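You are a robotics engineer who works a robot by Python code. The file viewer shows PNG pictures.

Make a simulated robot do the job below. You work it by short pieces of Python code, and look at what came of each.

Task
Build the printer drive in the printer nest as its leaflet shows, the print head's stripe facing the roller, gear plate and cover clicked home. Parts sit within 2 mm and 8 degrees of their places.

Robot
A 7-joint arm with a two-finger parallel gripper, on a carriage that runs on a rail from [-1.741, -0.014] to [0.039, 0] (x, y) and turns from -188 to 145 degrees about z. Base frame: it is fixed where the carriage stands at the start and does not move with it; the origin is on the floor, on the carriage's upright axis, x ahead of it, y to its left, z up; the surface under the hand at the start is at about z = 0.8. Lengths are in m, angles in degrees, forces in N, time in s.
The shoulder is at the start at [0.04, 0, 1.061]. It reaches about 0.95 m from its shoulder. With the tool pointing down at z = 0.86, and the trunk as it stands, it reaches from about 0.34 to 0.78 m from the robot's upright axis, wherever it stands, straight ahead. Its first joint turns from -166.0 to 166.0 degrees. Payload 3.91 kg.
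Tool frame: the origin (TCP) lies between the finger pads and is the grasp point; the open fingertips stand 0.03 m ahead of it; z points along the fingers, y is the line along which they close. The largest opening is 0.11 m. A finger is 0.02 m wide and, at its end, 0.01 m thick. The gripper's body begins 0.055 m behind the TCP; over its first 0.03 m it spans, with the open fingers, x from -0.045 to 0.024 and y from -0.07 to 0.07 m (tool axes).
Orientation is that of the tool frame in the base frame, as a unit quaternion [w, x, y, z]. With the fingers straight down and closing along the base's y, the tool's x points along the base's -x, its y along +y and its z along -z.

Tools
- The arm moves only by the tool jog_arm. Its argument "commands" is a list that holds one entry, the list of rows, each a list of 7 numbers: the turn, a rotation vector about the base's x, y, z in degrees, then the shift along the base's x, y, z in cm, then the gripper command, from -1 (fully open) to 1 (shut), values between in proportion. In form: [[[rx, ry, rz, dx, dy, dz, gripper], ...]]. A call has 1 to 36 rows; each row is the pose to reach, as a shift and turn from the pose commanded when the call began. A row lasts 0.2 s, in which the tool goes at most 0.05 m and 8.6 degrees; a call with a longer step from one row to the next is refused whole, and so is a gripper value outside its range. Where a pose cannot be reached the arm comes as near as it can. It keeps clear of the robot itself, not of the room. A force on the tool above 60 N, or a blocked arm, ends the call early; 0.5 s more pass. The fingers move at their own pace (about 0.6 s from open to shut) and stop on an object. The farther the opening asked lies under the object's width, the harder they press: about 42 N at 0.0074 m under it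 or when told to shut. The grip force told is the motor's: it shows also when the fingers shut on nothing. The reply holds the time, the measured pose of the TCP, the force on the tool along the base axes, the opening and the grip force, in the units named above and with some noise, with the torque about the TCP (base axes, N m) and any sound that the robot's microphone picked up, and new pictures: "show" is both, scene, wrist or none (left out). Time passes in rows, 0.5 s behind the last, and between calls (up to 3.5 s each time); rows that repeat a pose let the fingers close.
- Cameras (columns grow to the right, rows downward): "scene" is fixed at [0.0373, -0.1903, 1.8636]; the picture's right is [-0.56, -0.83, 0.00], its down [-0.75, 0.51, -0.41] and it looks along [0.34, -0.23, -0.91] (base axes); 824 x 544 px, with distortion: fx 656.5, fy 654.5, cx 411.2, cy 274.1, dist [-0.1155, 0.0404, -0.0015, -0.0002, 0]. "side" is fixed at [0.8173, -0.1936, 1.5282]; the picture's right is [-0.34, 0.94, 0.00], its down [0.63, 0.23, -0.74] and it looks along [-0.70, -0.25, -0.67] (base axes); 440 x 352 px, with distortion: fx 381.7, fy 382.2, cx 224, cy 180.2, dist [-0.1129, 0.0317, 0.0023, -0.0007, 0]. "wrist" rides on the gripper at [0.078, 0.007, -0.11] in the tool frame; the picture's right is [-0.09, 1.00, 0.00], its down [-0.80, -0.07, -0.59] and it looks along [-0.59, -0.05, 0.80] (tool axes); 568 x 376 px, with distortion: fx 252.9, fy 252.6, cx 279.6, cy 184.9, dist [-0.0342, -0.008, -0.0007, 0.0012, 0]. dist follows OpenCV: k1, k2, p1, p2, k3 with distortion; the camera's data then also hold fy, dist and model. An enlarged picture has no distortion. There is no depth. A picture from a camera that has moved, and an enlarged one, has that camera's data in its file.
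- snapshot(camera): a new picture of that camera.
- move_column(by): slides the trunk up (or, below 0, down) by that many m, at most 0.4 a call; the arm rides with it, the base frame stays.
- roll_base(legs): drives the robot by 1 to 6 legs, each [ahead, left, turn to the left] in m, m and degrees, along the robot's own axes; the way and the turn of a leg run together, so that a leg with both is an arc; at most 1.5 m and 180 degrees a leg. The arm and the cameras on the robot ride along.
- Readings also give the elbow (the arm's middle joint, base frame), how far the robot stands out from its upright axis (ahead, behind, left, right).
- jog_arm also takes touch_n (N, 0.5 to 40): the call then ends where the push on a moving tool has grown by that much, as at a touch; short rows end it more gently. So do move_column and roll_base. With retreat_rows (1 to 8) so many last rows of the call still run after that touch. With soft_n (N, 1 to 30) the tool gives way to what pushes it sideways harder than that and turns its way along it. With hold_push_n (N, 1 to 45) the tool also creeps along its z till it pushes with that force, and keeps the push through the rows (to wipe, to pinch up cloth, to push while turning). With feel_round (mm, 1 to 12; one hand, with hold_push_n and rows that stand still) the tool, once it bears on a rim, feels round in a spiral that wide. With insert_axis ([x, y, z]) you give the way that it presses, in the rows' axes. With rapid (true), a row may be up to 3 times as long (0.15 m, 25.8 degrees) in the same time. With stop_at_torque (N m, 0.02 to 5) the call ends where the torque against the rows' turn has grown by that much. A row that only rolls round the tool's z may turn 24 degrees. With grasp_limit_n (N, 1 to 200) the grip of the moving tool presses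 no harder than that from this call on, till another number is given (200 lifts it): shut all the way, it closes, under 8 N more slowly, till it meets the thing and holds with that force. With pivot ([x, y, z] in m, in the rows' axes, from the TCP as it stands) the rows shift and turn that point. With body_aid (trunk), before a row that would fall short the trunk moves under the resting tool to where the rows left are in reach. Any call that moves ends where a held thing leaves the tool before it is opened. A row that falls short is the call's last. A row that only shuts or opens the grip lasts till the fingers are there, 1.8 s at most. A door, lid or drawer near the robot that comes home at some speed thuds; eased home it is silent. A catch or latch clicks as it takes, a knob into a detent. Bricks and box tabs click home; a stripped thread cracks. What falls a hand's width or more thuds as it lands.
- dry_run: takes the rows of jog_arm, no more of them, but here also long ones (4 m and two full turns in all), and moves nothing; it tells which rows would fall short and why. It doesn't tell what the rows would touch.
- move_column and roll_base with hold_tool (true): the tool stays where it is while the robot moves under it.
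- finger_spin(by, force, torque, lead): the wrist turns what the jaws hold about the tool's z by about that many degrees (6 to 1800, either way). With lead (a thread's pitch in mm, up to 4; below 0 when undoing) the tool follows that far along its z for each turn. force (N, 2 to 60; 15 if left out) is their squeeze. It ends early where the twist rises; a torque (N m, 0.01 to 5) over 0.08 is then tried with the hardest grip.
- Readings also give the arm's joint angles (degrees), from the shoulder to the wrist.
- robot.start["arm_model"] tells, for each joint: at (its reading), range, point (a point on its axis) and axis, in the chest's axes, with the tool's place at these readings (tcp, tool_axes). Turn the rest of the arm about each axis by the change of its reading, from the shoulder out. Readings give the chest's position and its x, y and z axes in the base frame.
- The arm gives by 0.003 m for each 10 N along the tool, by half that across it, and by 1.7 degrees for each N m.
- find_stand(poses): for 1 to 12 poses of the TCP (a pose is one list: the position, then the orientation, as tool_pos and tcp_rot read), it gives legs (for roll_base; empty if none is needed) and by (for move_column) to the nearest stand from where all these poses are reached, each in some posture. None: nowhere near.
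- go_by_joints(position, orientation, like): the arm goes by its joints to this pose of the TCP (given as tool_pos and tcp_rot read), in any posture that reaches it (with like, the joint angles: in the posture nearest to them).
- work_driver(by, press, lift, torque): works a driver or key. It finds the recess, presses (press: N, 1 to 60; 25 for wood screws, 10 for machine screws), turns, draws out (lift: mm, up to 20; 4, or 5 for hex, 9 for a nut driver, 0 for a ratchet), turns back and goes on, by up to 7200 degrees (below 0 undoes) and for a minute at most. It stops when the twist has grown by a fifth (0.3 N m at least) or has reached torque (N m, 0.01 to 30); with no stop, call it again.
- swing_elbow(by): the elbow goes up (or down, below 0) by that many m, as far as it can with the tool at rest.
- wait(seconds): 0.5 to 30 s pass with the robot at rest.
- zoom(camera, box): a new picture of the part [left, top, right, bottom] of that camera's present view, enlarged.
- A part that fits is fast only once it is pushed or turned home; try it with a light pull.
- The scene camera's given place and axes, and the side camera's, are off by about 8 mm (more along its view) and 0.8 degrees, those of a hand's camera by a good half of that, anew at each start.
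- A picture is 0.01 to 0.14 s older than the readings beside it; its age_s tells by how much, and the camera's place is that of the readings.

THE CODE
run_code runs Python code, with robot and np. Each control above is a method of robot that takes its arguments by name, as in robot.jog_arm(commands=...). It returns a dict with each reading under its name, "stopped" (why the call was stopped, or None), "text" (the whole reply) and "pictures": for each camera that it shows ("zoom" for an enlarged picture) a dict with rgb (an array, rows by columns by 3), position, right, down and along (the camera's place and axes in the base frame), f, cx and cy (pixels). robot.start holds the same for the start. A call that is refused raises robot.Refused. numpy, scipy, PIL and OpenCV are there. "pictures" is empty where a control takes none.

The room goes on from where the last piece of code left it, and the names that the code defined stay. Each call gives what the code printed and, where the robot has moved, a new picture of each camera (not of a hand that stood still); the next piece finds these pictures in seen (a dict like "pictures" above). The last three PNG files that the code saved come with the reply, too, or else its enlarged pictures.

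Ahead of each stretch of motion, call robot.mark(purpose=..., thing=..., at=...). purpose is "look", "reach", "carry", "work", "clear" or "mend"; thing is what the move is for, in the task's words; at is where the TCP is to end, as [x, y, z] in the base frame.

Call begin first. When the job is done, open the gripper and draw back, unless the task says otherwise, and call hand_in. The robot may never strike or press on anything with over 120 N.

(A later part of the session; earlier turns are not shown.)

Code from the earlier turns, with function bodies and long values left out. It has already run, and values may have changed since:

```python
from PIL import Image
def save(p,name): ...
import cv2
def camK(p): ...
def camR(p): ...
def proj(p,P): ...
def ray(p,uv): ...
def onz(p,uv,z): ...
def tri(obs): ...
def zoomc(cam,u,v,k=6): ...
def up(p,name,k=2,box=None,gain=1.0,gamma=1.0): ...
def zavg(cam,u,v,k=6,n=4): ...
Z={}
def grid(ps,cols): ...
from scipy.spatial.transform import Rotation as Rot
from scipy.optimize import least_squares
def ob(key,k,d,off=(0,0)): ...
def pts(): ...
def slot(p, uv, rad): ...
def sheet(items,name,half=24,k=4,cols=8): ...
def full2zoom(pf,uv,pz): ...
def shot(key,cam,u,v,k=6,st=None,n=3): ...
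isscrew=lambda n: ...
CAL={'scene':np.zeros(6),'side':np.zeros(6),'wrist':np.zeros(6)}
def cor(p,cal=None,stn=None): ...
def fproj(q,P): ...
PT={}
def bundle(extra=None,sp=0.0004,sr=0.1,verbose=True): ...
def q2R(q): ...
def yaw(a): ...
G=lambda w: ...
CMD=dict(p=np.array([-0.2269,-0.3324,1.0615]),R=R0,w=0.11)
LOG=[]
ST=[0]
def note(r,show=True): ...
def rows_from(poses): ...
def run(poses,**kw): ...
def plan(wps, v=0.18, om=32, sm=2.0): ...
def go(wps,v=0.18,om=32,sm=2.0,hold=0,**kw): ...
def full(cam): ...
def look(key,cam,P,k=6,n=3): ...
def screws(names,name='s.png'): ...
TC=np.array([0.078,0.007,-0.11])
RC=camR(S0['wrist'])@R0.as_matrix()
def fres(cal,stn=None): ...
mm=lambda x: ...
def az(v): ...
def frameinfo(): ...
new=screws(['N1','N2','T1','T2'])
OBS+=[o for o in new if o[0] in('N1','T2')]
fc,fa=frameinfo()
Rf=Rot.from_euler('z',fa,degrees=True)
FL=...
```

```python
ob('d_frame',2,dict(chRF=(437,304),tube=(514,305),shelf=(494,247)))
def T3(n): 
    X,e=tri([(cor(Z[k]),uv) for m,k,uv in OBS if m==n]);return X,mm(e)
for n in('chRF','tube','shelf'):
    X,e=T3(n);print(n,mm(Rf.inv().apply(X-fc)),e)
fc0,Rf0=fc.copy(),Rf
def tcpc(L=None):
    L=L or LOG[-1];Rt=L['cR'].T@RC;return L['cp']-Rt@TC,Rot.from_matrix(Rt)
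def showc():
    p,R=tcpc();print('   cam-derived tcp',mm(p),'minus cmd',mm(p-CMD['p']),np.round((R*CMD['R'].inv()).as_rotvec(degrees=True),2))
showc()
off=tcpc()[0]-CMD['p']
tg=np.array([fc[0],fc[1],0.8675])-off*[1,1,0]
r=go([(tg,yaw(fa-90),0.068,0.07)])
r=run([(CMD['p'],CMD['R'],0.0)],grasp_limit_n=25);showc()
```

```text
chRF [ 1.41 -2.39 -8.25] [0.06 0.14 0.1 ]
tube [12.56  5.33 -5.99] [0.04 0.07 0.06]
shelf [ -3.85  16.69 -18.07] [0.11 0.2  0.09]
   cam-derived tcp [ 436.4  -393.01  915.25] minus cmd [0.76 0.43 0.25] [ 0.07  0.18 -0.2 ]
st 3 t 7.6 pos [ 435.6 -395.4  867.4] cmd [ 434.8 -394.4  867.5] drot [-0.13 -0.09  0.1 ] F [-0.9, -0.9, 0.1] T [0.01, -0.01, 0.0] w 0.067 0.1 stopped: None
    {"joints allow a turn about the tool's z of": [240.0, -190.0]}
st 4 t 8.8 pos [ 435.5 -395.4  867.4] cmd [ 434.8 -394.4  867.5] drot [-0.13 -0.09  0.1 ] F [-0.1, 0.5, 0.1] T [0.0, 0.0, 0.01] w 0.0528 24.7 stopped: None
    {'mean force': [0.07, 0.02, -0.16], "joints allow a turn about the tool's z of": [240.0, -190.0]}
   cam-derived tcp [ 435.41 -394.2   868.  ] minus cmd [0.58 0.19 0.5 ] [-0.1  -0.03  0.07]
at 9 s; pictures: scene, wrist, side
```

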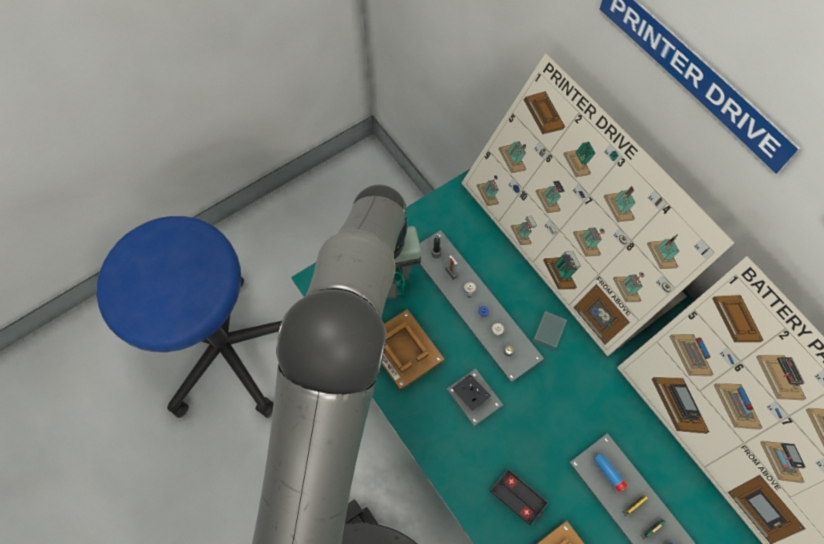

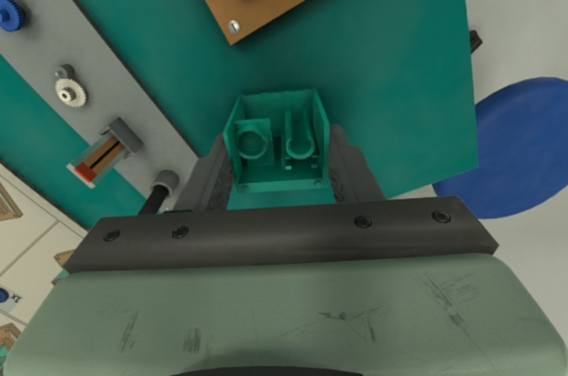

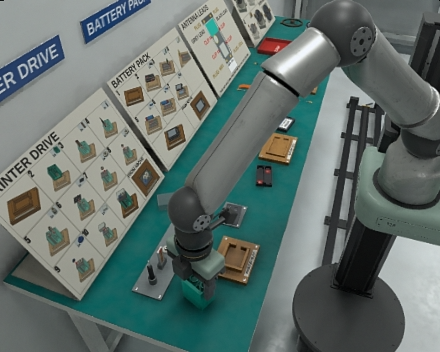

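```python
OBS+=screws(['N1'])
NC=np.array([(PT['W1'][0]+PT['W4'][0])/2,(PT['W1'][1]+PT['W4'][1])/2,PT['Nc1'][2]]);NA=az(PT['N1']+PT['N2']-PT['N3']-PT['N4']);print(mm(NC),NA)
robot.mark(purpose='carry',thing='frame',at=[NC[0],NC[1],0.879])
p0=CMD['p']
r=go([(p0+[0,0,0.045],yaw(fa-100),None,0.1),((NC[0]-.0005,NC[1]-.0002,0.915),yaw(NA-90),None),((NC[0]-.0005,NC[1]-.0002,0.896),None,None,0.06)]);showc()
new=screws(['N1','N2','N3','N4','P1','P4','T2','T4'])
shot('w5fr','wrist',278,135,3,ST[0]);up(Z['w5fr'],'a.png',3,box=[60,0,510,376],gain=1.4)
look('d5','side',NC+[0,0,0.02]);up(Z['d5'],'b.png',2)
```

```text
N1 [-1.7  3. ]; [ 321.51 -352.45  809.45] 0.43977830292230974
st 5 t 12.1 pos [ 322.5 -353.   895.5] cmd [ 321.  -352.6  896. ] drot [0.   0.   0.05] F [0.1, -0.2, -1.2] T [-0.01, 0.01, 0.0] w 0.0528 24.6 stopped: None
    {"joints allow a turn about the tool's z of": [190.0, -260.0]}
   cam-derived tcp [ 320.63 -353.79  896.86] minus cmd [-0.38 -1.14  0.86] [ 0.09 -0.12  0.07]
N1 [-3.4 25.8]; N2 [-7.1 18.4]; N3 [-17.6  -7.6]; N4 [-5.1 16.8]; P1 [-8.3  7.2]; P4 [3.5 7.7]; T2 [-7.6 -6.7]; T4 [16.1 65.4];
at 12 s; pictures: scene, wrist, side, s.png, a.png, b.png
```

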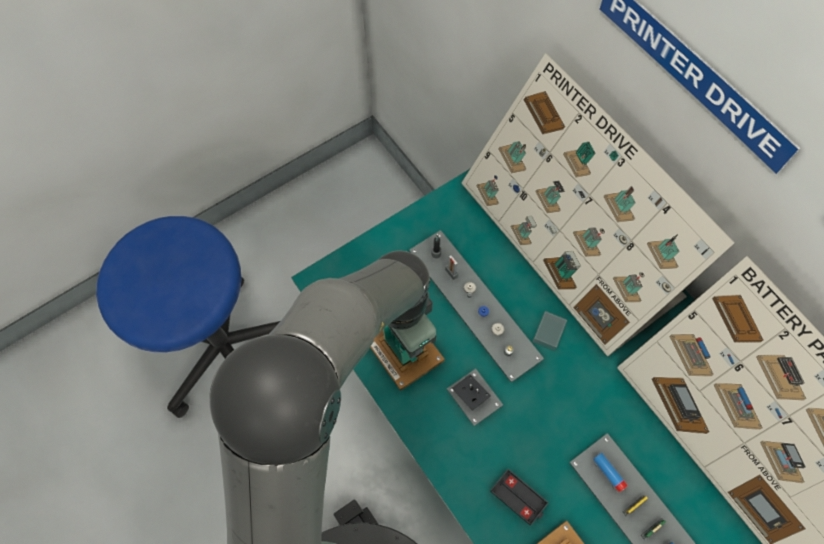

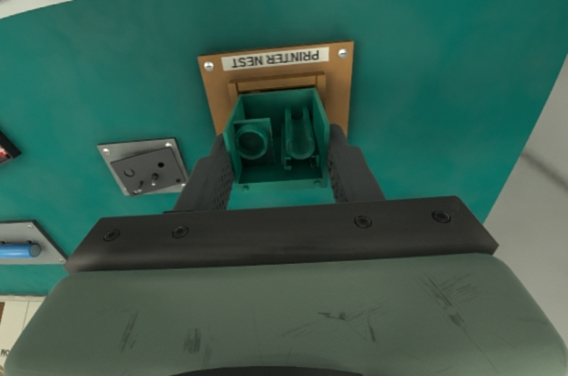

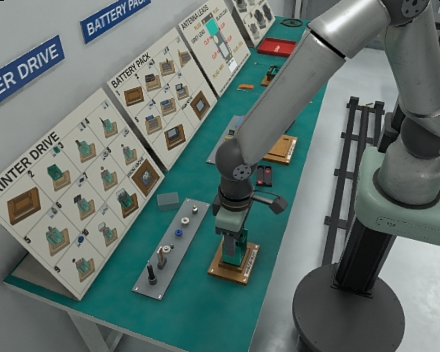

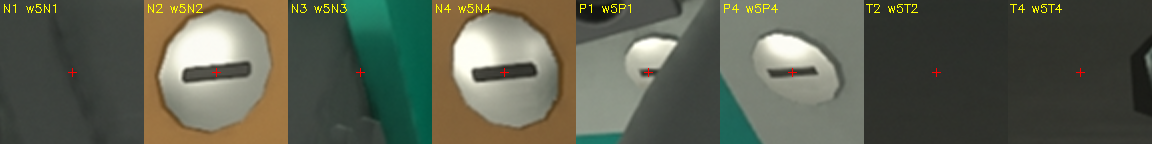

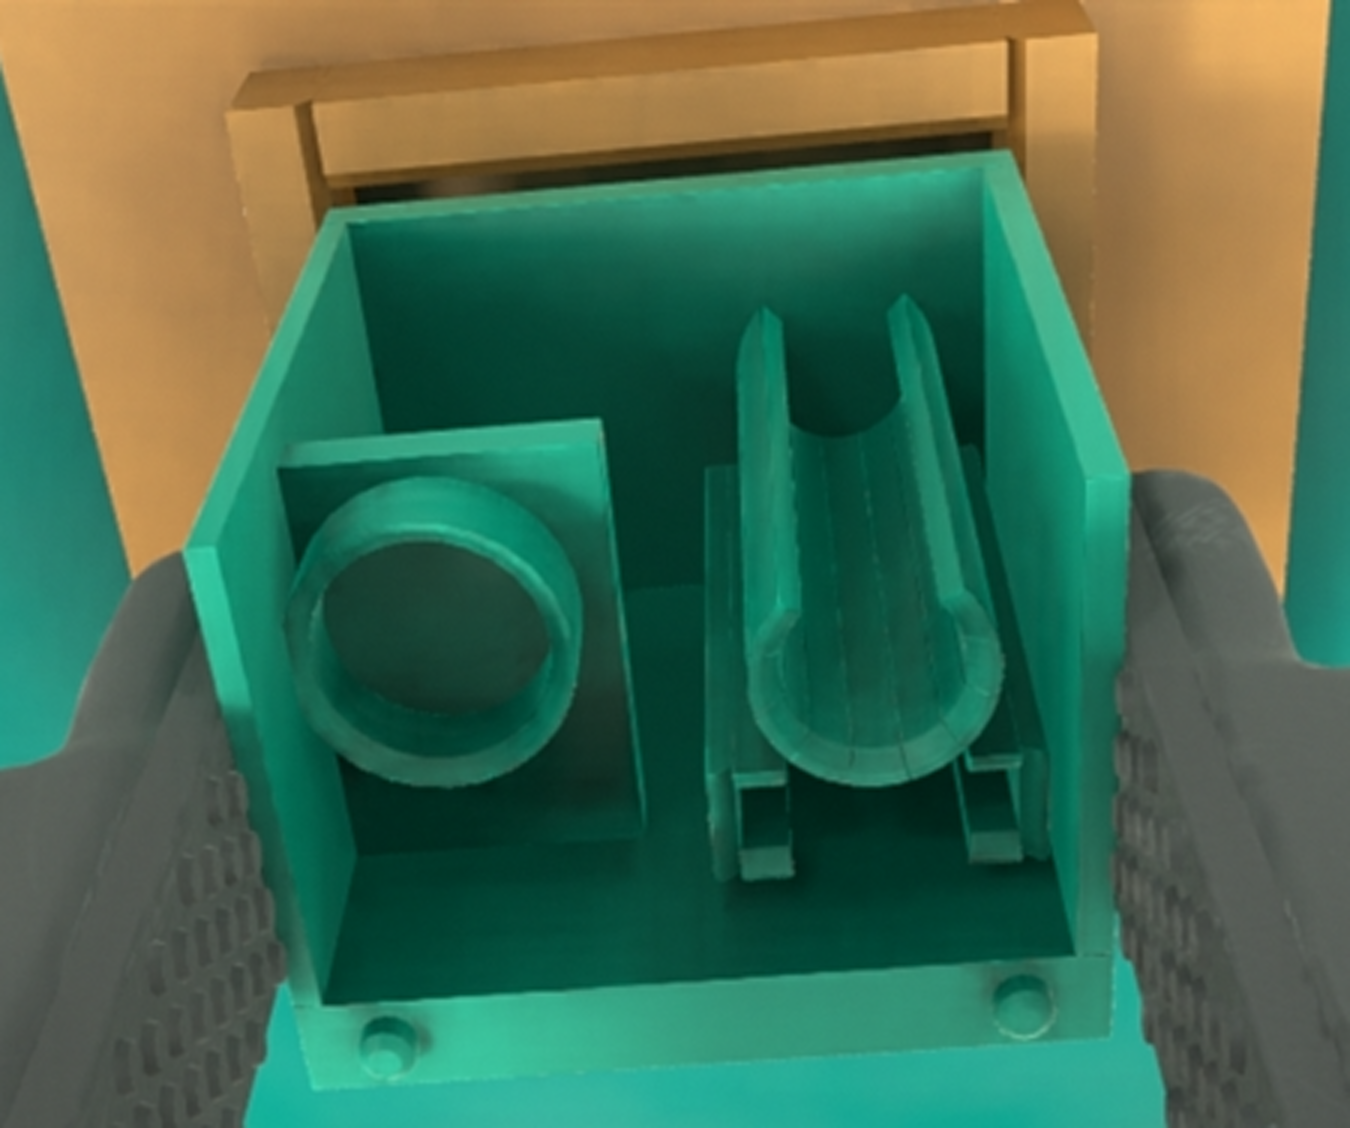

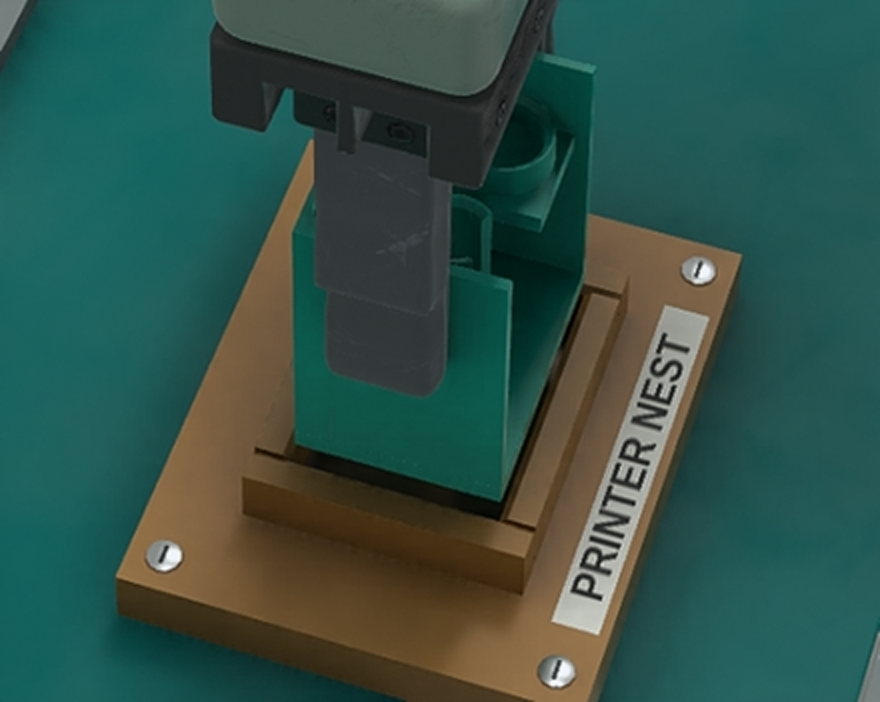

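```python
OBS+=[o for o in new if o[0] in('N2','N4','P4')]
ob('w5fr',3,dict(W4=(228,110),W2=(1098,34)),off=(-180,0))
OBS+=screws(['P3','U2'])
OBS=[o for o in OBS if not o[0].startswith('ch')]
bundle(lambda c,s:fres(c)/12,sp=0.0007,sr=0.15)
print(fres(CAL).reshape(-1,2))
def picks(key,k,d,off=(0,0)): return [(n,key,np.array([(U-off[0]+.5)/k-.5,(V-off[1]+.5)/k-.5])) for n,(U,V) in d.items()]
def fitpose(model,obs,p0,R0_,level=False,show=True):
    cs={k:cor(Z[k]) for _,k,_ in obs}
    def res(x):
        R=Rot.from_rotvec(x[3:])*R0_
        r=[fproj(cs[k],x[:3]+R.apply(model[n]))[0]-uv for n,k,uv in obs]
        if level: r.append(R.apply([0,0,1])[:2]*1e4)
        return np.concatenate(r)
    o=least_squares(res,np.r_[p0,0,0,0],x_scale=1e-3,loss='soft_l1');R=Rot.from_rotvec(o.x[3:])*R0_
    if show: print('pose',mm(o.x[:3]),np.round(R.as_euler('xyz',degrees=True),2),'res',np.round(o.fun,1))
    return o.x[:3],R
FM={k:np.array(v)/1000 for k,v in dict(fFR=(-27,19.87,0),fFL=(27,19.87,0),fBR=(-27,-19.87,0),fBL=(27,-19.87,0),fbR=(-27,19.87,-62),fbL=(27,19.87,-62),fbBL=(27,-19.87,-62)).items()}
o5=picks('w5fr',3,dict(fFR=(185,550),fFL=(1129,474),fBR=(313,1089),fBL=(1112,1037),fbR=(330,210),fbL=(1011,150)),(-180,0))+picks('d5',2,dict(fFL=(512,282),fBL=(294,233),fFR=(596,65),fbL=(502,498),fbBL=(295,444)))
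fp,fR=fitpose(FM,o5,NC+[0,0,.08],Rot.identity())
NC=np.array([(PT['W1'][0]+PT['W4'][0])/2,(PT['W1'][1]+PT['W4'][1])/2,PT['Nc1'][2]]);NA=az(PT['N1']+PT['N2']-PT['N3']-PT['N4']);print(mm(NC),NA,mm(PT['W1']),mm(PT['W2']),mm(PT['W4']))
print('bottom',mm(fp+fR.apply([0,0,-.062])))
```

```text
P3 [-16.7 -41.9]; U2 [3.3 3.6]; cost 403.66744450135 487 255
scene [ -5.18   1.08 -16.6 ] [ 0.453  0.433 -0.062] sd [1.68 1.49 2.04]
side [-4.58  4.3  -3.11] [ 0.149 -0.001 -0.193] sd [1.33 1.21 1.65]
wrist [1.65 4.89 1.61] [0.193 0.351 0.3  ] sd [0.55 0.64 1.2 ]
st 0 [ 0.37 -0.24  0.31] [ 0.065 -0.037 -0.046]
st 1 [-0.2   0.28  0.35] [-0.005 -0.059 -0.056]
st 2 [-0.77  0.03 -0.08] [ 0.063 -0.106  0.123]
st 4 [-0.2  -0.08  0.02] [-0.011  0.026 -0.005]
st 5 [ 0.73 -0.02 -0.67] [0.27  0.214 0.018]
{'s_frame': 0.42, 's_gears': 0.39, 's_plate': 2.31, 's_nest': 0.36, 'd_frame': 0.34, 'd_roller': 0.36, 'd_gears': 0.65, 'd_plate': 0.55, 'd_nest': 0.37, 'w0a': 0.02, 'w0b': 0.08, 'w0c': 0.12, 'w0d': 0.02, 'd_bn': 0.06, 'd_bt': 0.13, 's_bt': 0.11, 's_bn': 0.14, 'w1T3': 0.02, 'w1T4': 0.02, 'w1P1': 0.1, 'w1N1': 0.05, 'w1N3': 0.22, 'w1N4': 0.25, 'w1plate': 0.25, 'w1gA': 0.21, 'w1gB': 0.14, 'w1cov': 0.32, 'w2N1': 0.04, 'w2T2': 0.06, 'w2fr': 0.32, 'w2h': 0.28, 'w2gA': 0.12, 'w2gBl': 0.18, 'w4N1': 0.0, 'w5N2': 0.05, 'w5N4': 0.04, 'w5P4': 0.12, 'w5fr': 0.55, 'w5P3': 0.41, 'w5U2': 0.11}
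N1 [ 369.1777 -390.0173  811.9561] sd [0.5964 0.6215 1.2928]
[[ 0.8669 -0.9644]
 [ 3.0818  4.8989]
 [-8.3273  3.0564]
 [-8.6752  9.8201]
 [ 2.5451 -0.6312]
 [ 3.348   5.1089]]
pose [ 321.15 -352.13  889.74] [ 0.44 -0.11  0.81] res [-3.7 -0.3  0.  -0.8 -1.5  0.7  0.6  0.6 -0.7  0.2  0.7 -0.5 -2.1  3.9 -1.  -0.1 -0.8  0.  -0.4  1.7  0.6  0.4]
[ 320.7  -352.4   810.79] 0.5342517963092873 [ 355.33 -379.46  822.7 ] [ 354.91 -324.7   822.91] [ 286.07 -325.34  822.24]
bottom [ 321.27 -351.65  827.74]
at 12 s; pictures: s.png
```

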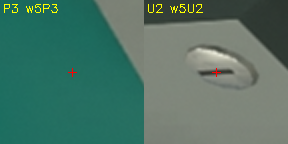

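```python
OBS=[o for o in OBS if o[1]!='w5P3']
PT['P3']=onz(cor(Z['s_plate']),[uv for n,k,uv in OBS if n=='P3'][0],PT['P1'][2])
OBS+=screws(['P3'])
bundle(lambda c,s:fres(c)/12,sp=0.0007,sr=0.15)
print(fres(CAL).reshape(-1,2))
fp,fR=fitpose(FM,o5,NC+[0,0,.08],Rot.identity())
def nest():
    global NC,NA
    NC=np.array([(PT['W1'][0]+PT['W4'][0])/2,(PT['W1'][1]+PT['W4'][1])/2,PT['Nc1'][2]]);NA=az(PT['N1']+PT['N2']-PT['N3']-PT['N4']);print('nest',mm(NC),NA)
nest()
print('bottom',mm(fp+fR.apply([0,0,-.062])))
def overlay(key,name,lines=(),marks=(),k=2,box=None,gain=1.2,gamma=1,ret=False):
    q=cor(Z[key]);im=Z[key]['rgb'];x0=y0=0
    if box: im=im[box[1]:box[3],box[0]:box[2]];x0,y0=box[:2]
    im=cv2.resize(im.astype(np.float32),None,fx=k,fy=k,interpolation=cv2.INTER_CUBIC);im=(255*(np.clip(im*gain,0,255)/255)**gamma).astype(np.uint8)
    f=lambda P:((fproj(q,P)-[x0,y0]+.5)*k-.5)
    for j,L in enumerate(lines): cv2.polylines(im,[np.round(f(np.array(L))*16).astype(np.int32)],False,(255,40,40),1,cv2.LINE_AA,4)
    for P in marks: cv2.drawMarker(im,tuple(int(round(a)) for a in f(P)[0]),(255,0,255),cv2.MARKER_CROSS,11,1)
    if ret: return im
    Image.fromarray(im).save(name)
def boxlines(p,R,x,y,z):
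    c=lambda a,b,d:p+R.apply([a,b,d])
    return [[c(x[0],y[0],h),c(x[1],y[0],h),c(x[1],y[1],h),c(x[0],y[1],h),c(x[0],y[0],h)] for h in z]+[[c(a,b,z[0]),c(a,b,z[1])] for a in x for b in y]
overlay('d5','a.png',boxlines(fp,fR,(-.027,.027),(-.01987,.01987),(0,-.062)),k=4,box=[110,10,330,310])
```

```text
P3 [-5.4 -1.3]; cost 131.16795100394043 487 255
scene [ -2.15  -2.31 -16.01] [ 0.637  0.561 -0.209] sd [1.63 1.43 1.97]
side [-8.81  2.07 -2.84] [ 0.288 -0.24  -0.013] sd [1.26 1.2  1.6 ]
wrist [0.47 4.83 1.5 ] [0.198 0.125 0.078] sd [0.52 0.63 1.17]
st 0 [ 0.35 -0.35  0.4 ] [ 0.057 -0.002 -0.082]
st 1 [-0.32  0.08 -0.03] [-0.033 -0.041 -0.07 ]
st 2 [-0.21 -0.28 -0.28] [0.081 0.076 0.101]
st 4 [-0.21 -0.05  0.01] [-0.008  0.028 -0.005]
st 5 [ 0.31  0.73 -0.15] [0.005 0.129 0.016]
{'s_frame': 0.39, 's_gears': 0.39, 's_plate': 0.4, 's_nest': 0.32, 'd_frame': 0.33, 'd_roller': 0.34, 'd_gears': 0.58, 'd_plate': 0.5, 'd_nest': 0.36, 'w0a': 0.05, 'w0b': 0.18, 'w0c': 0.14, 'w0d': 0.04, 'd_bn': 0.16, 'd_bt': 0.18, 's_bt': 0.13, 's_bn': 0.13, 'w1T3': 0.03, 'w1T4': 0.04, 'w1P1': 0.21, 'w1N1': 0.13, 'w1N3': 0.29, 'w1N4': 0.61, 'w1plate': 0.21, 'w1gA': 0.24, 'w1gB': 0.15, 'w1cov': 0.34, 'w2N1': 0.06, 'w2T2': 0.04, 'w2fr': 0.32, 'w2h': 0.27, 'w2gA': 0.2, 'w2gBl': 0.15, 'w4N1': 0.0, 'w5N2': 0.11, 'w5N4': 0.2, 'w5P4': 0.2, 'w5fr': 0.29, 'w5U2': 0.23, 'w5P3': 0.26}
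N1 [ 368.9326 -390.1855  811.7684] sd [0.5766 0.5928 1.2734]
[[ 4.8188  1.4381]
 [ 6.9529  7.1878]
 [-4.9081  2.306 ]
 [-5.3475  8.726 ]
 [ 6.7518  1.4082]
 [ 7.4308  7.013 ]]
pose [ 320.48 -352.33  889.67] [ 0.39 -0.34  0.69] res [-1.2  0.5  0.1  0.2  0.2 -0.3  0.3 -0.4 -0.1  0.3  0.2 -0.2 -0.9  3.3  0.3 -1.2  0.5 -0.  -0.5  1.3  0.6 -0.5]
nest [ 320.46 -352.54  810.69] 0.4374391969690741
bottom [ 320.84 -351.9   827.67]
at 12 s; pictures: s.png, a.png
```

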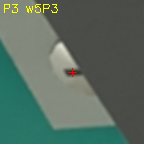

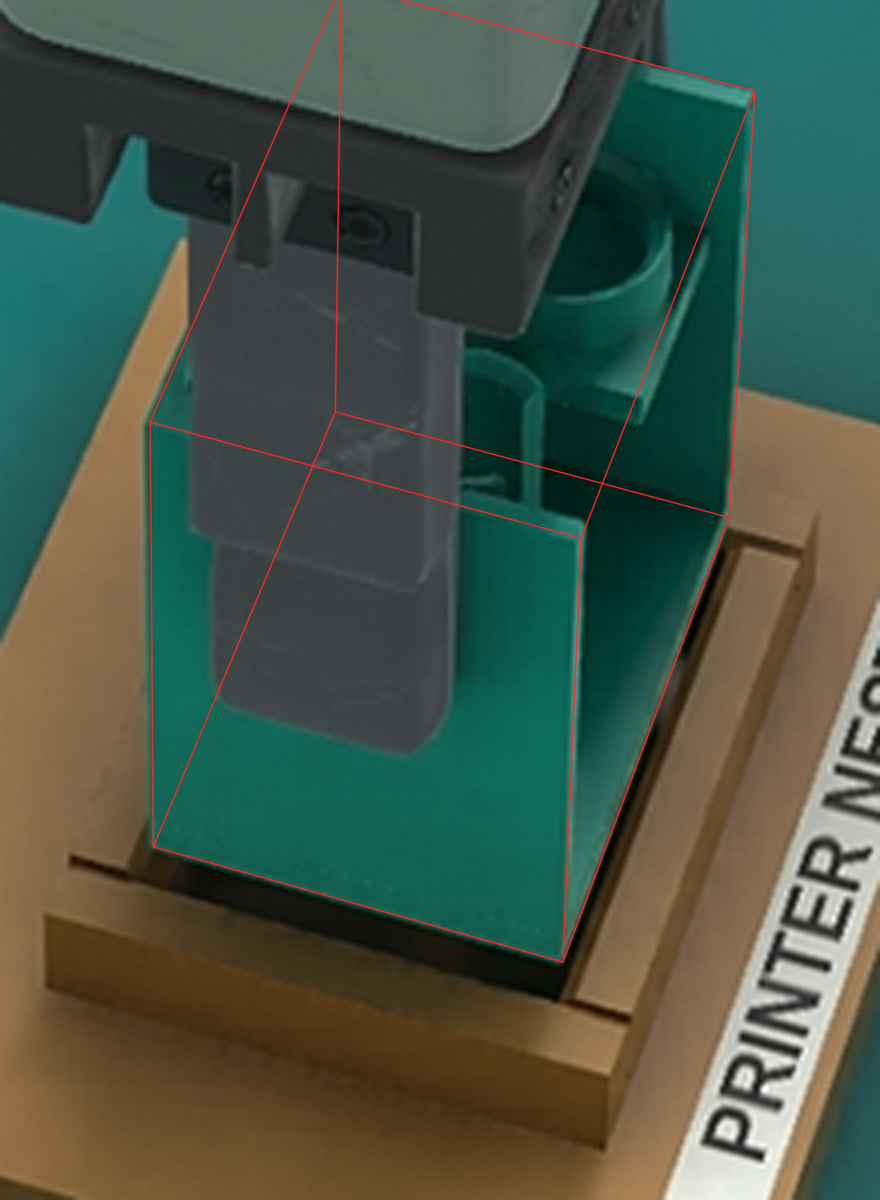

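```python
OBS=[o for o in OBS if o[1]!='w5P3']
p0=CMD['p']+[-.0003,-.0005,0]
r=go([(p0+[0,0,-.003],yaw(NA-90-0.2),None),(p0+[0,0,-.0185],None,None)],v=0.018,touch_n=6);showc();print(r['text'])
```

```text
st 6 t 13.9 pos [ 322.3 -352.9  879.9] cmd [ 320.7 -353.1  877.5] drot [-0.16  0.16  0.25] F [-0.9, 1.0, 4.7] T [0.02, 0.07, -0.02] w 0.0528 24.9 stopped: None
    {"joints allow a turn about the tool's z of": [190.0, -260.0]}
   cam-derived tcp [ 321.17 -354.89  879.89] minus cmd [ 0.46 -1.74  2.39] [-0.07 -0.01  0.32]
time: 13.9
tool_pos: [0.3223, -0.3529, 0.8799]
tcp_rot: [0.0, 0.704, 0.71, -0.002]
wrist_force: [-0.9, 1.0, 4.7]
torque: [0.02, 0.07, -0.02]
width: 0.0528
gripper_force: 24.9
joint angles: [44.8, 31.1, -7.8, 116.7, 7.3, 32.7, 31.8]
elbow: [0.1973, -0.1667, 1.3676]
joints allow a turn about the tool's z of: [190.0, -260.0]
trunk travel left (down, up): [-0.506, 0.084]
robot x, y, heading: [-0.0035, -0.0026, 0.2]
stands out: [0.379, 1.952, 0.221, 0.413]
chest position: [-0.0001, -0.0002, 1.0611]
chest axes: [[1.0, 0.0, 0.0001], [0.0, 1.0, -0.0002], [-0.0001, 0.0002, 1.0]]
at 14 s; pictures: scene, wrist, side
```

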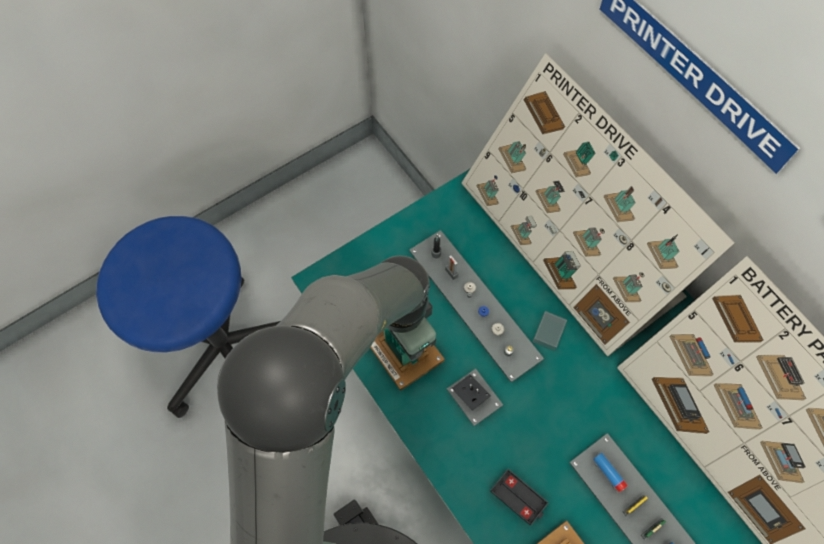

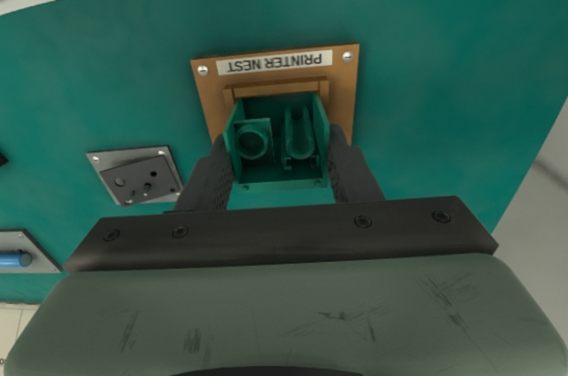

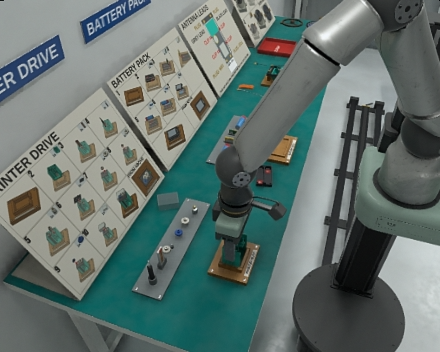

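```python
OBS+=screws(['N2','N4','P4'])
hc=np.mean([PT[n] for n in('h1','h2','h3','h4')],0);ha=az(PT['h1']+PT['h4']-PT['h2']-PT['h3']);print(mm(hc),ha)
p0=CMD['p'].copy()
robot.mark(purpose='clear',thing='frame',at=[p0[0],p0[1],0.92])
r=run([(p0+[0,0,.001],CMD['R'],0.064),(p0+[0,0,.002],CMD['R'],0.064)])
robot.mark(purpose='reach',thing='print head',at=[hc[0],hc[1],hc[2]+0.023])
r=go([((p0[0],p0[1],0.924),None,0.064,0.09),((hc[0],hc[1]+.005,0.922),yaw(ha-90),0.032),((hc[0],hc[1],0.903),None,None,0.06)]);showc()
new=screws(['T1','T2'])
look('w8h','wrist',hc-[0,0,.012],4);up(Z['w8h'],'a.png',2.5)
shot('s_f2','scene',405,340);look('d_f2','side',NC+[0,0,.035]);up(Z['s_f2'],'b.png',2.5,box=[150,40,670,543]);up(Z['d_f2'],'c.png',3)
```

```text
N2 [-0.4 13.1]; N4 [ 6.6 11.5]; P4 [10.3  5. ]; [ 389.92 -502.31  861.33] 0.910453078506234
st 7 t 14.9 pos [ 322.3 -352.9  880.1] cmd [ 320.7 -353.1  879.5] drot [-0.16  0.16 -0.32] F [0.3, -0.1, 0.2] T [-0.02, -0.02, -0.01] w 0.0639 0.0 stopped: None
    {"joints allow a turn about the tool's z of": [190.0, -260.0]}
st 8 t 17.4 pos [ 390.9 -502.4  902.7] cmd [ 389.9 -502.3  903. ] drot [ 0.08 -0.24 -0.18] F [0.1, 0.6, 0.3] T [-0.06, 0.02, -0.01] w 0.0319 0.1 stopped: None
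    {"joints allow a turn about the tool's z of": [170.0, -240.0]}
   cam-derived tcp [ 389.47 -502.68  903.26] minus cmd [-0.45 -0.37  0.26] [ 0.01 -0.31 -0.12]
T1 [ 4.5 -0.1]; T2 [ 5.4 -3. ];
at 17 s; pictures: scene, wrist, side, a.png, b.png, c.png
```

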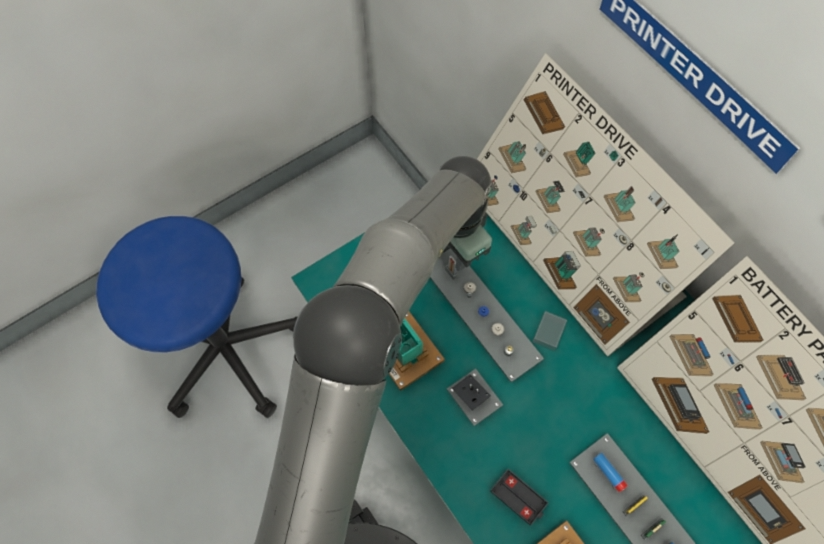

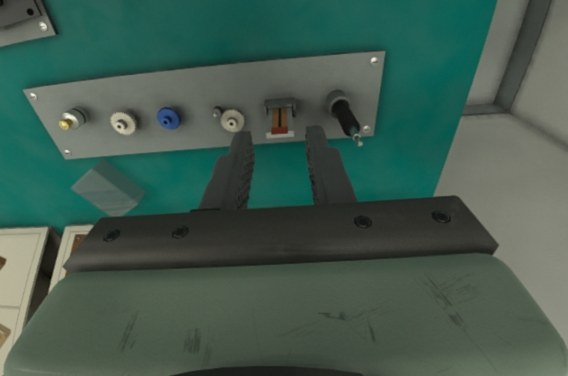

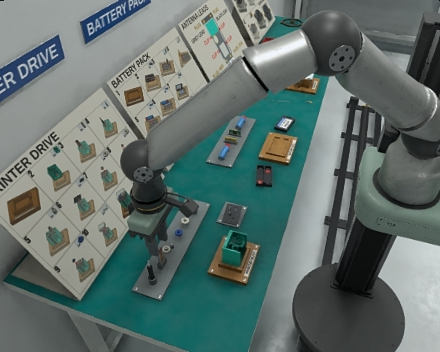

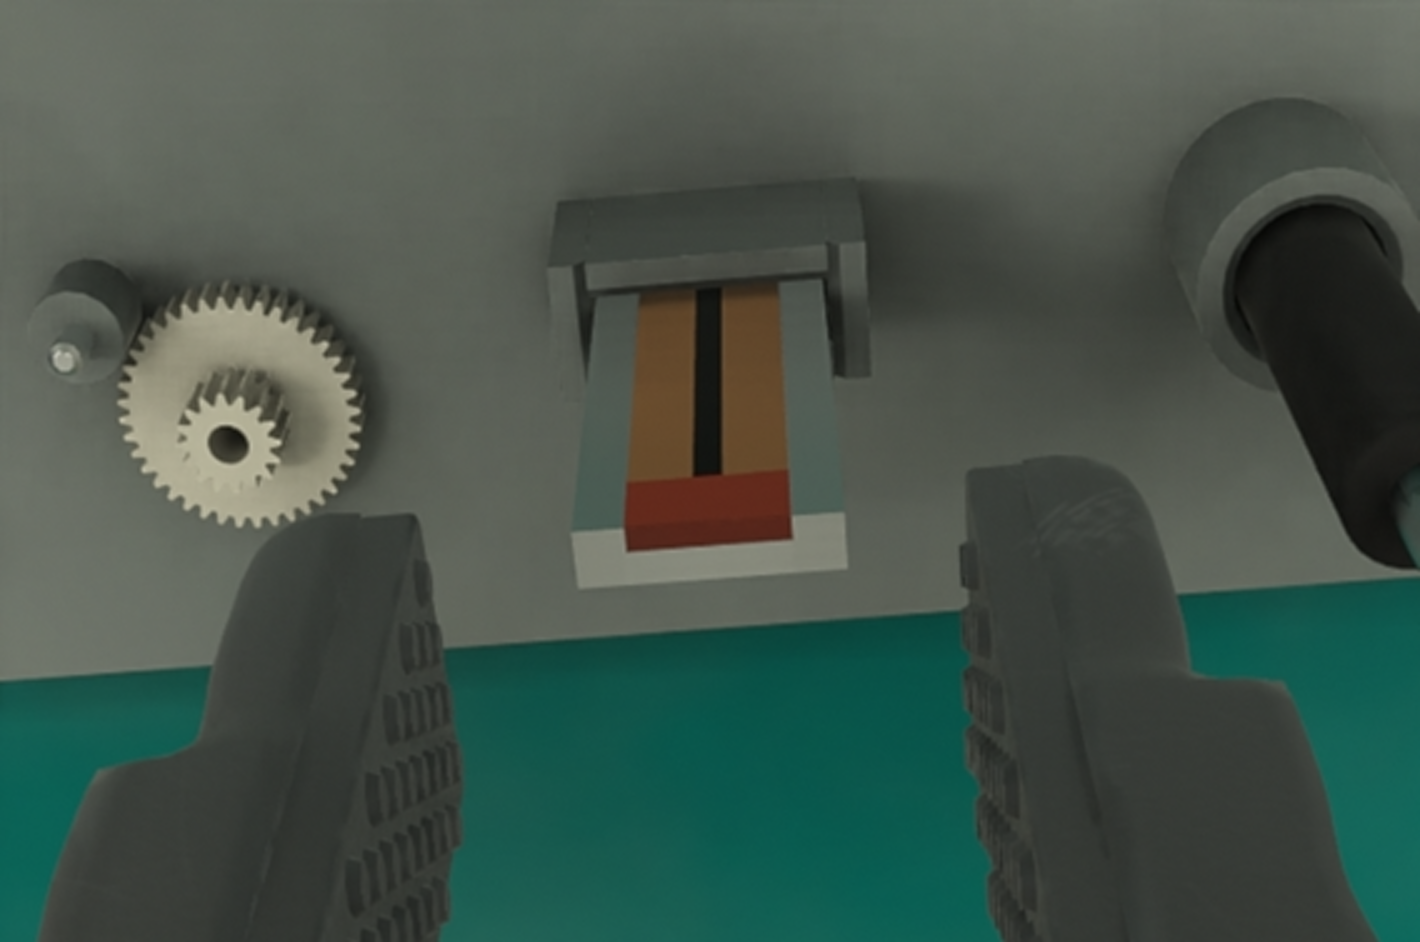

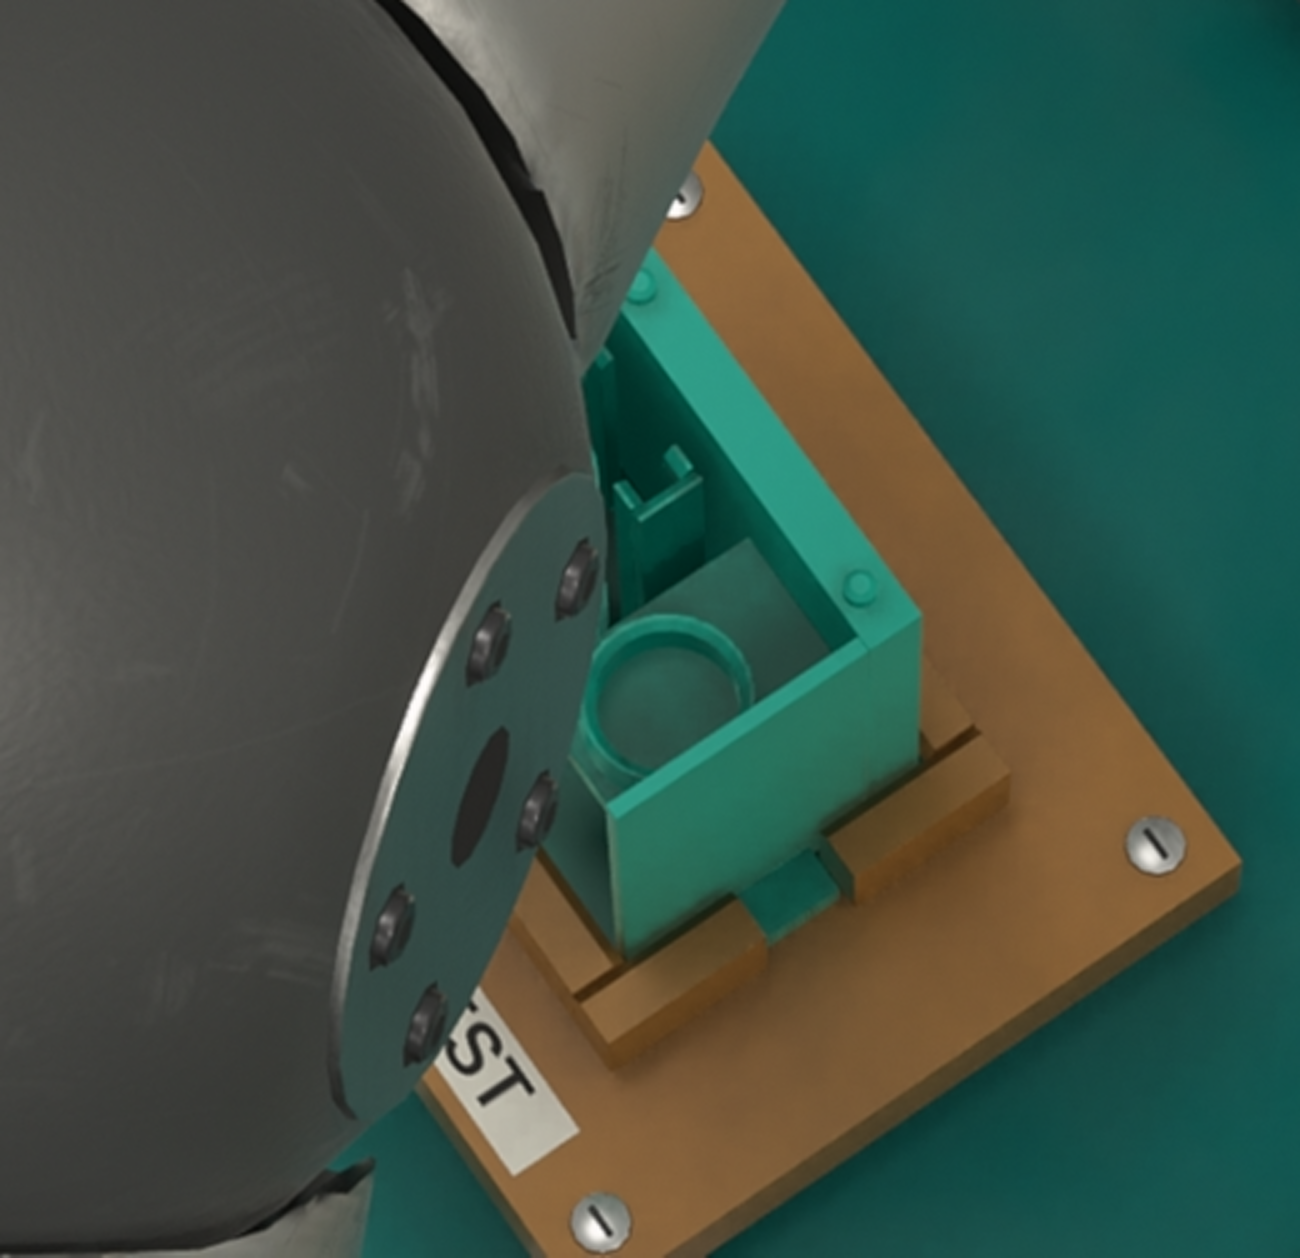

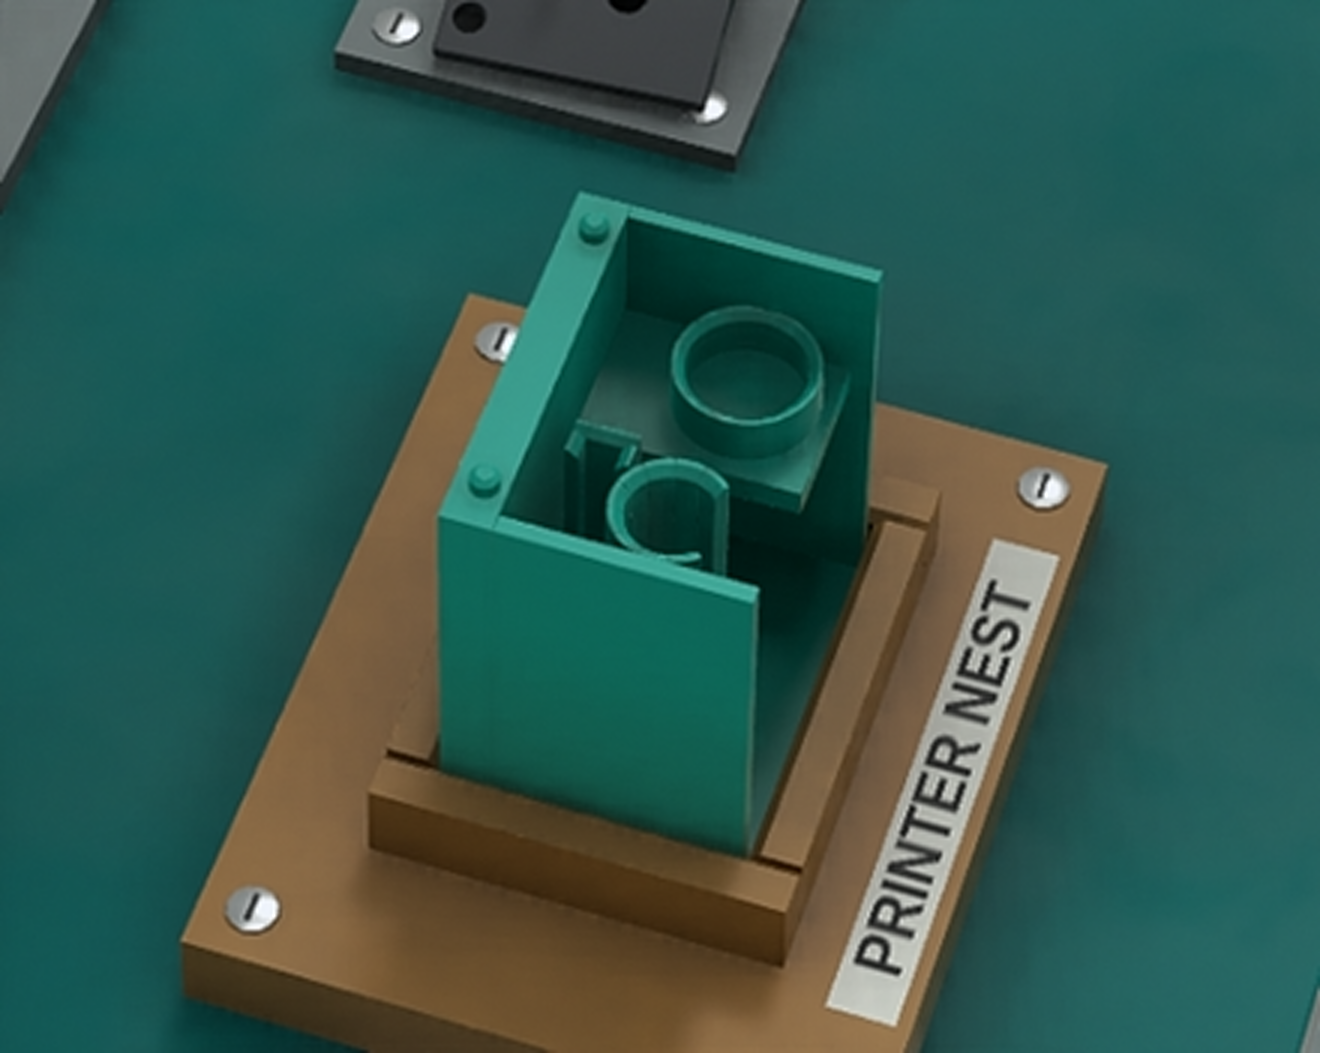

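```python
OBS+=screws(['T1','T2','T3','T4','P1'])
ob('w8h',2.5,dict(h1=(848,568),h2=(578,589),h3=(571,532),h4=(844,511),gA=(228,444),pegA=(63,359)))
# finger corners: key, zoom-pixel, sign x, sign y, opening
u_=lambda UV,k:(np.array(UV)+.5)/k-.5
FING=[('w0L',u_((460,161),1.5),1,-1,.110),('w0L',u_((538,398),1.5),-1,-1,.110),('w0R',u_((301,163),1.5),1,1,.110),('w0R',u_((266,418),1.5),-1,1,.110),('w1gA',u_((278,140),1.5),1,-1,.0852),('w1gA',u_((346,380),1.5),-1,-1,.0852),('w8h',u_((415,514),2.5),1,-1,.0319),('w8h',u_((967,469),2.5),1,1,.0319)]
def ftool(x):
    c=CAL['wrist'];R=Rot.from_rotvec(c[3:]).as_matrix()@RC;r=[]
    for k,uv,sx,sy,w in FING:
        p=Z[k];X=R@(np.array([sx*(.01-x[3]),sy*(w/2+x[4]),.03])-x[:3]);r.append(X[:2]/X[2]*p['f']+[p['cx'],p['cy']]-uv)
    return np.concatenate(r)
o=least_squares(ftool,np.r_[TC,0,0],x_scale=1e-3);print('cam in tool by fingers',mm(o.x),np.round(o.fun,1));CF=o.x[:3]
fres=lambda c,s=None:(TC+RC.T@c['wrist'][:3]-CF)/[.0007,.0003,.0007]
bundle(fres,sp=0.0007,sr=0.15);print('cam in tool',mm(TC+RC.T@CAL['wrist'][:3]));nest()
on=picks('s_f2',2.5,dict(fBR=(921,615),fFR=(619,820)),(-375,-100))+picks('d_f2',3,dict(fBL=(439,514),fBR=(580,191),fFR=(883,270),fFL=(756,602)))
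FP,FR=fitpose(FM,on,NC+[0,0,.062],Rot.identity(),level=True)
fc0,fa=frameinfo();Rf0=Rot.from_euler('z',fa,degrees=True)
o5=[o for o in o5 if not(o[0]=='fFL' and o[1]=='d5')]
fp5,fR5=fitpose(FM,o5,NC+[0,0,.08],Rot.identity())
def circ(c,r,R=None,n=48):
    t=np.linspace(0,2*np.pi,n+1);L=np.c_[r*np.cos(t),r*np.sin(t),0*t]
    return np.array(c)+(R.apply(L) if R is not None else L)
def ortho(key,p,R,c,z,half=(.016,.016),s=20000,gain=1.6):
    # top view (x to the right, y up) of the plane z of a body's frame
    W,H=int(2*half[0]*s),int(2*half[1]*s);xx,yy=np.meshgrid((np.arange(W)-W/2)/s+c[0],-(np.arange(H)-H/2)/s+c[1])
    uv=fproj(cor(Z[key]),p+R.apply(np.c_[xx.ravel(),yy.ravel(),np.full(xx.size,z)])).astype(np.float32)
    im=np.clip(cv2.remap(Z[key]['rgb'].astype(np.float32),uv[:,0].reshape(H,W),uv[:,1].reshape(H,W),cv2.INTER_CUBIC)*gain,0,255).astype(np.uint8)
    cv2.putText(im,key,(2,12),0,0.5,(255,255,0),1);return im
ims=[]
for key,p,R in[('w2fr',fc0,Rf0),('w5fr',fp5,fR5),('s_frame',fc0,Rf0),('s_f2',FP,FR),('d_f2',FP,FR),('d_frame',fc0,Rf0)]:
    im=ortho(key,p,R,(.0125,-.0062),-.0085,half=(.015,.008))
    cv2.rectangle(im,(300-180,160-40),(300+180,160+40),(255,0,0),1);ims.append(im)
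up(grid(ims,2),'a.png',1)
for n in ['h1','h2','h3','h4','Tc1']: print(n,mm(PT[n]))
```

```text
T1 [ 4.5 -0.1]; T2 [ 5.4 -3. ]; T3 [ 3.  -1.6]; T4 [ 4.3 -1.2]; P1 [10.2 -0.9]; cam in tool by fingers [  73.23    7.13 -112.88    0.32    0.93] [-0.2  0.1  0.3 -0.1 -0.2  0.1 -0.1  0.3 -0.2  0.2 -0.7 -0.2  1.  -0.5  0.6 -0.3]
cost 133.98496563045435 513 264
scene [ -1.89  -2.25 -17.05] [ 0.641  0.582 -0.178] sd [1.41 1.34 1.54]
side [-7.62  1.39 -3.13] [ 0.274 -0.197 -0.011] sd [1.22 0.81 1.32]
wrist [0.51 5.09 0.38] [0.105 0.193 0.143] sd [0.27 0.54 0.62]
st 0 [ 0.48 -0.28  0.33] [ 0.124 -0.091 -0.061]
st 1 [-0.29  0.24 -0.17] [ 0.083 -0.137 -0.04 ]
st 2 [-0.44 -0.17 -0.2 ] [ 0.153 -0.079  0.14 ]
st 4 [-0.01  0.17 -0.03] [ 0.024  0.001 -0.   ]
st 5 [ 0.02  0.25 -0.26] [0.027 0.128 0.029]
st 6 [-0.11  0.77  0.62] [ 0.09   0.123 -0.006]
st 8 [ 0.29 -1.05 -0.31] [ 0.102  0.207 -0.052]
{'s_frame': 0.39, 's_gears': 0.39, 's_plate': 0.29, 's_nest': 0.32, 'd_frame': 0.33, 'd_roller': 0.32, 'd_gears': 0.58, 'd_plate': 0.44, 'd_nest': 0.36, 'w0a': 0.05, 'w0b': 0.17, 'w0c': 0.11, 'w0d': 0.04, 'd_bn': 0.15, 'd_bt': 0.16, 's_bt': 0.11, 's_bn': 0.12, 'w1T3': 0.12, 'w1T4': 0.01, 'w1P1': 0.28, 'w1N1': 0.08, 'w1N3': 0.31, 'w1N4': 0.6, 'w1plate': 0.21, 'w1gA': 0.21, 'w1gB': 0.14, 'w1cov': 0.33, 'w2N1': 0.02, 'w2T2': 0.11, 'w2fr': 0.33, 'w2h': 0.38, 'w2gA': 0.19, 'w2gBl': 0.16, 'w4N1': 0.0, 'w5N2': 0.06, 'w5N4': 0.21, 'w5P4': 0.23, 'w5fr': 0.3, 'w5U2': 0.09, 'w6N2': 0.04, 'w6N4': 0.06, 'w6P4': 0.03, 'w8T1': 0.04, 'w8T2': 0.12, 'w8T3': 0.11, 'w8T4': 0.11, 'w8P1': 0.18, 'w8h': 0.27}
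N1 [ 368.4612 -389.7381  812.7763] sd [0.4128 0.485  0.8563]
cam in tool [  73.66    7.13 -112.72]
nest [ 320.   -352.13  811.7 ] 0.4770653727850287
pose [ 320.46 -352.35  874.52] [ 0.   -0.    0.74] res [ 0.2 -0.1 -0.4  0.2  0.5  0.3  0.  -0.2 -0.4 -0.1 -0.4 -0.1 -0.  -0. ]
frame [ 433.98 -393.54  861.87] 67.99804193435847 68.12653116557794 [53.9  54.08 39.73 39.73]
pose [ 320.15 -352.06  890.5 ] [ 0.48 -0.17  0.63] res [-1.   0.2  0.4  0.2  0.1 -0.3  0.3 -0.5 -0.3  0.2  0.1 -0.1 -0.4 -0.7 -0.   0.2 -0.7  1.5  0.4 -0.3]
h1 [ 398.6  -503.75  862.49]
h2 [ 380.44 -504.05  862.3 ]
h3 [ 380.48 -499.95  862.34]
h4 [ 398.49 -499.68  862.49]
Tc1 [ 471.65 -536.17  804.14]
at 17 s; pictures: s.png, a.png
```

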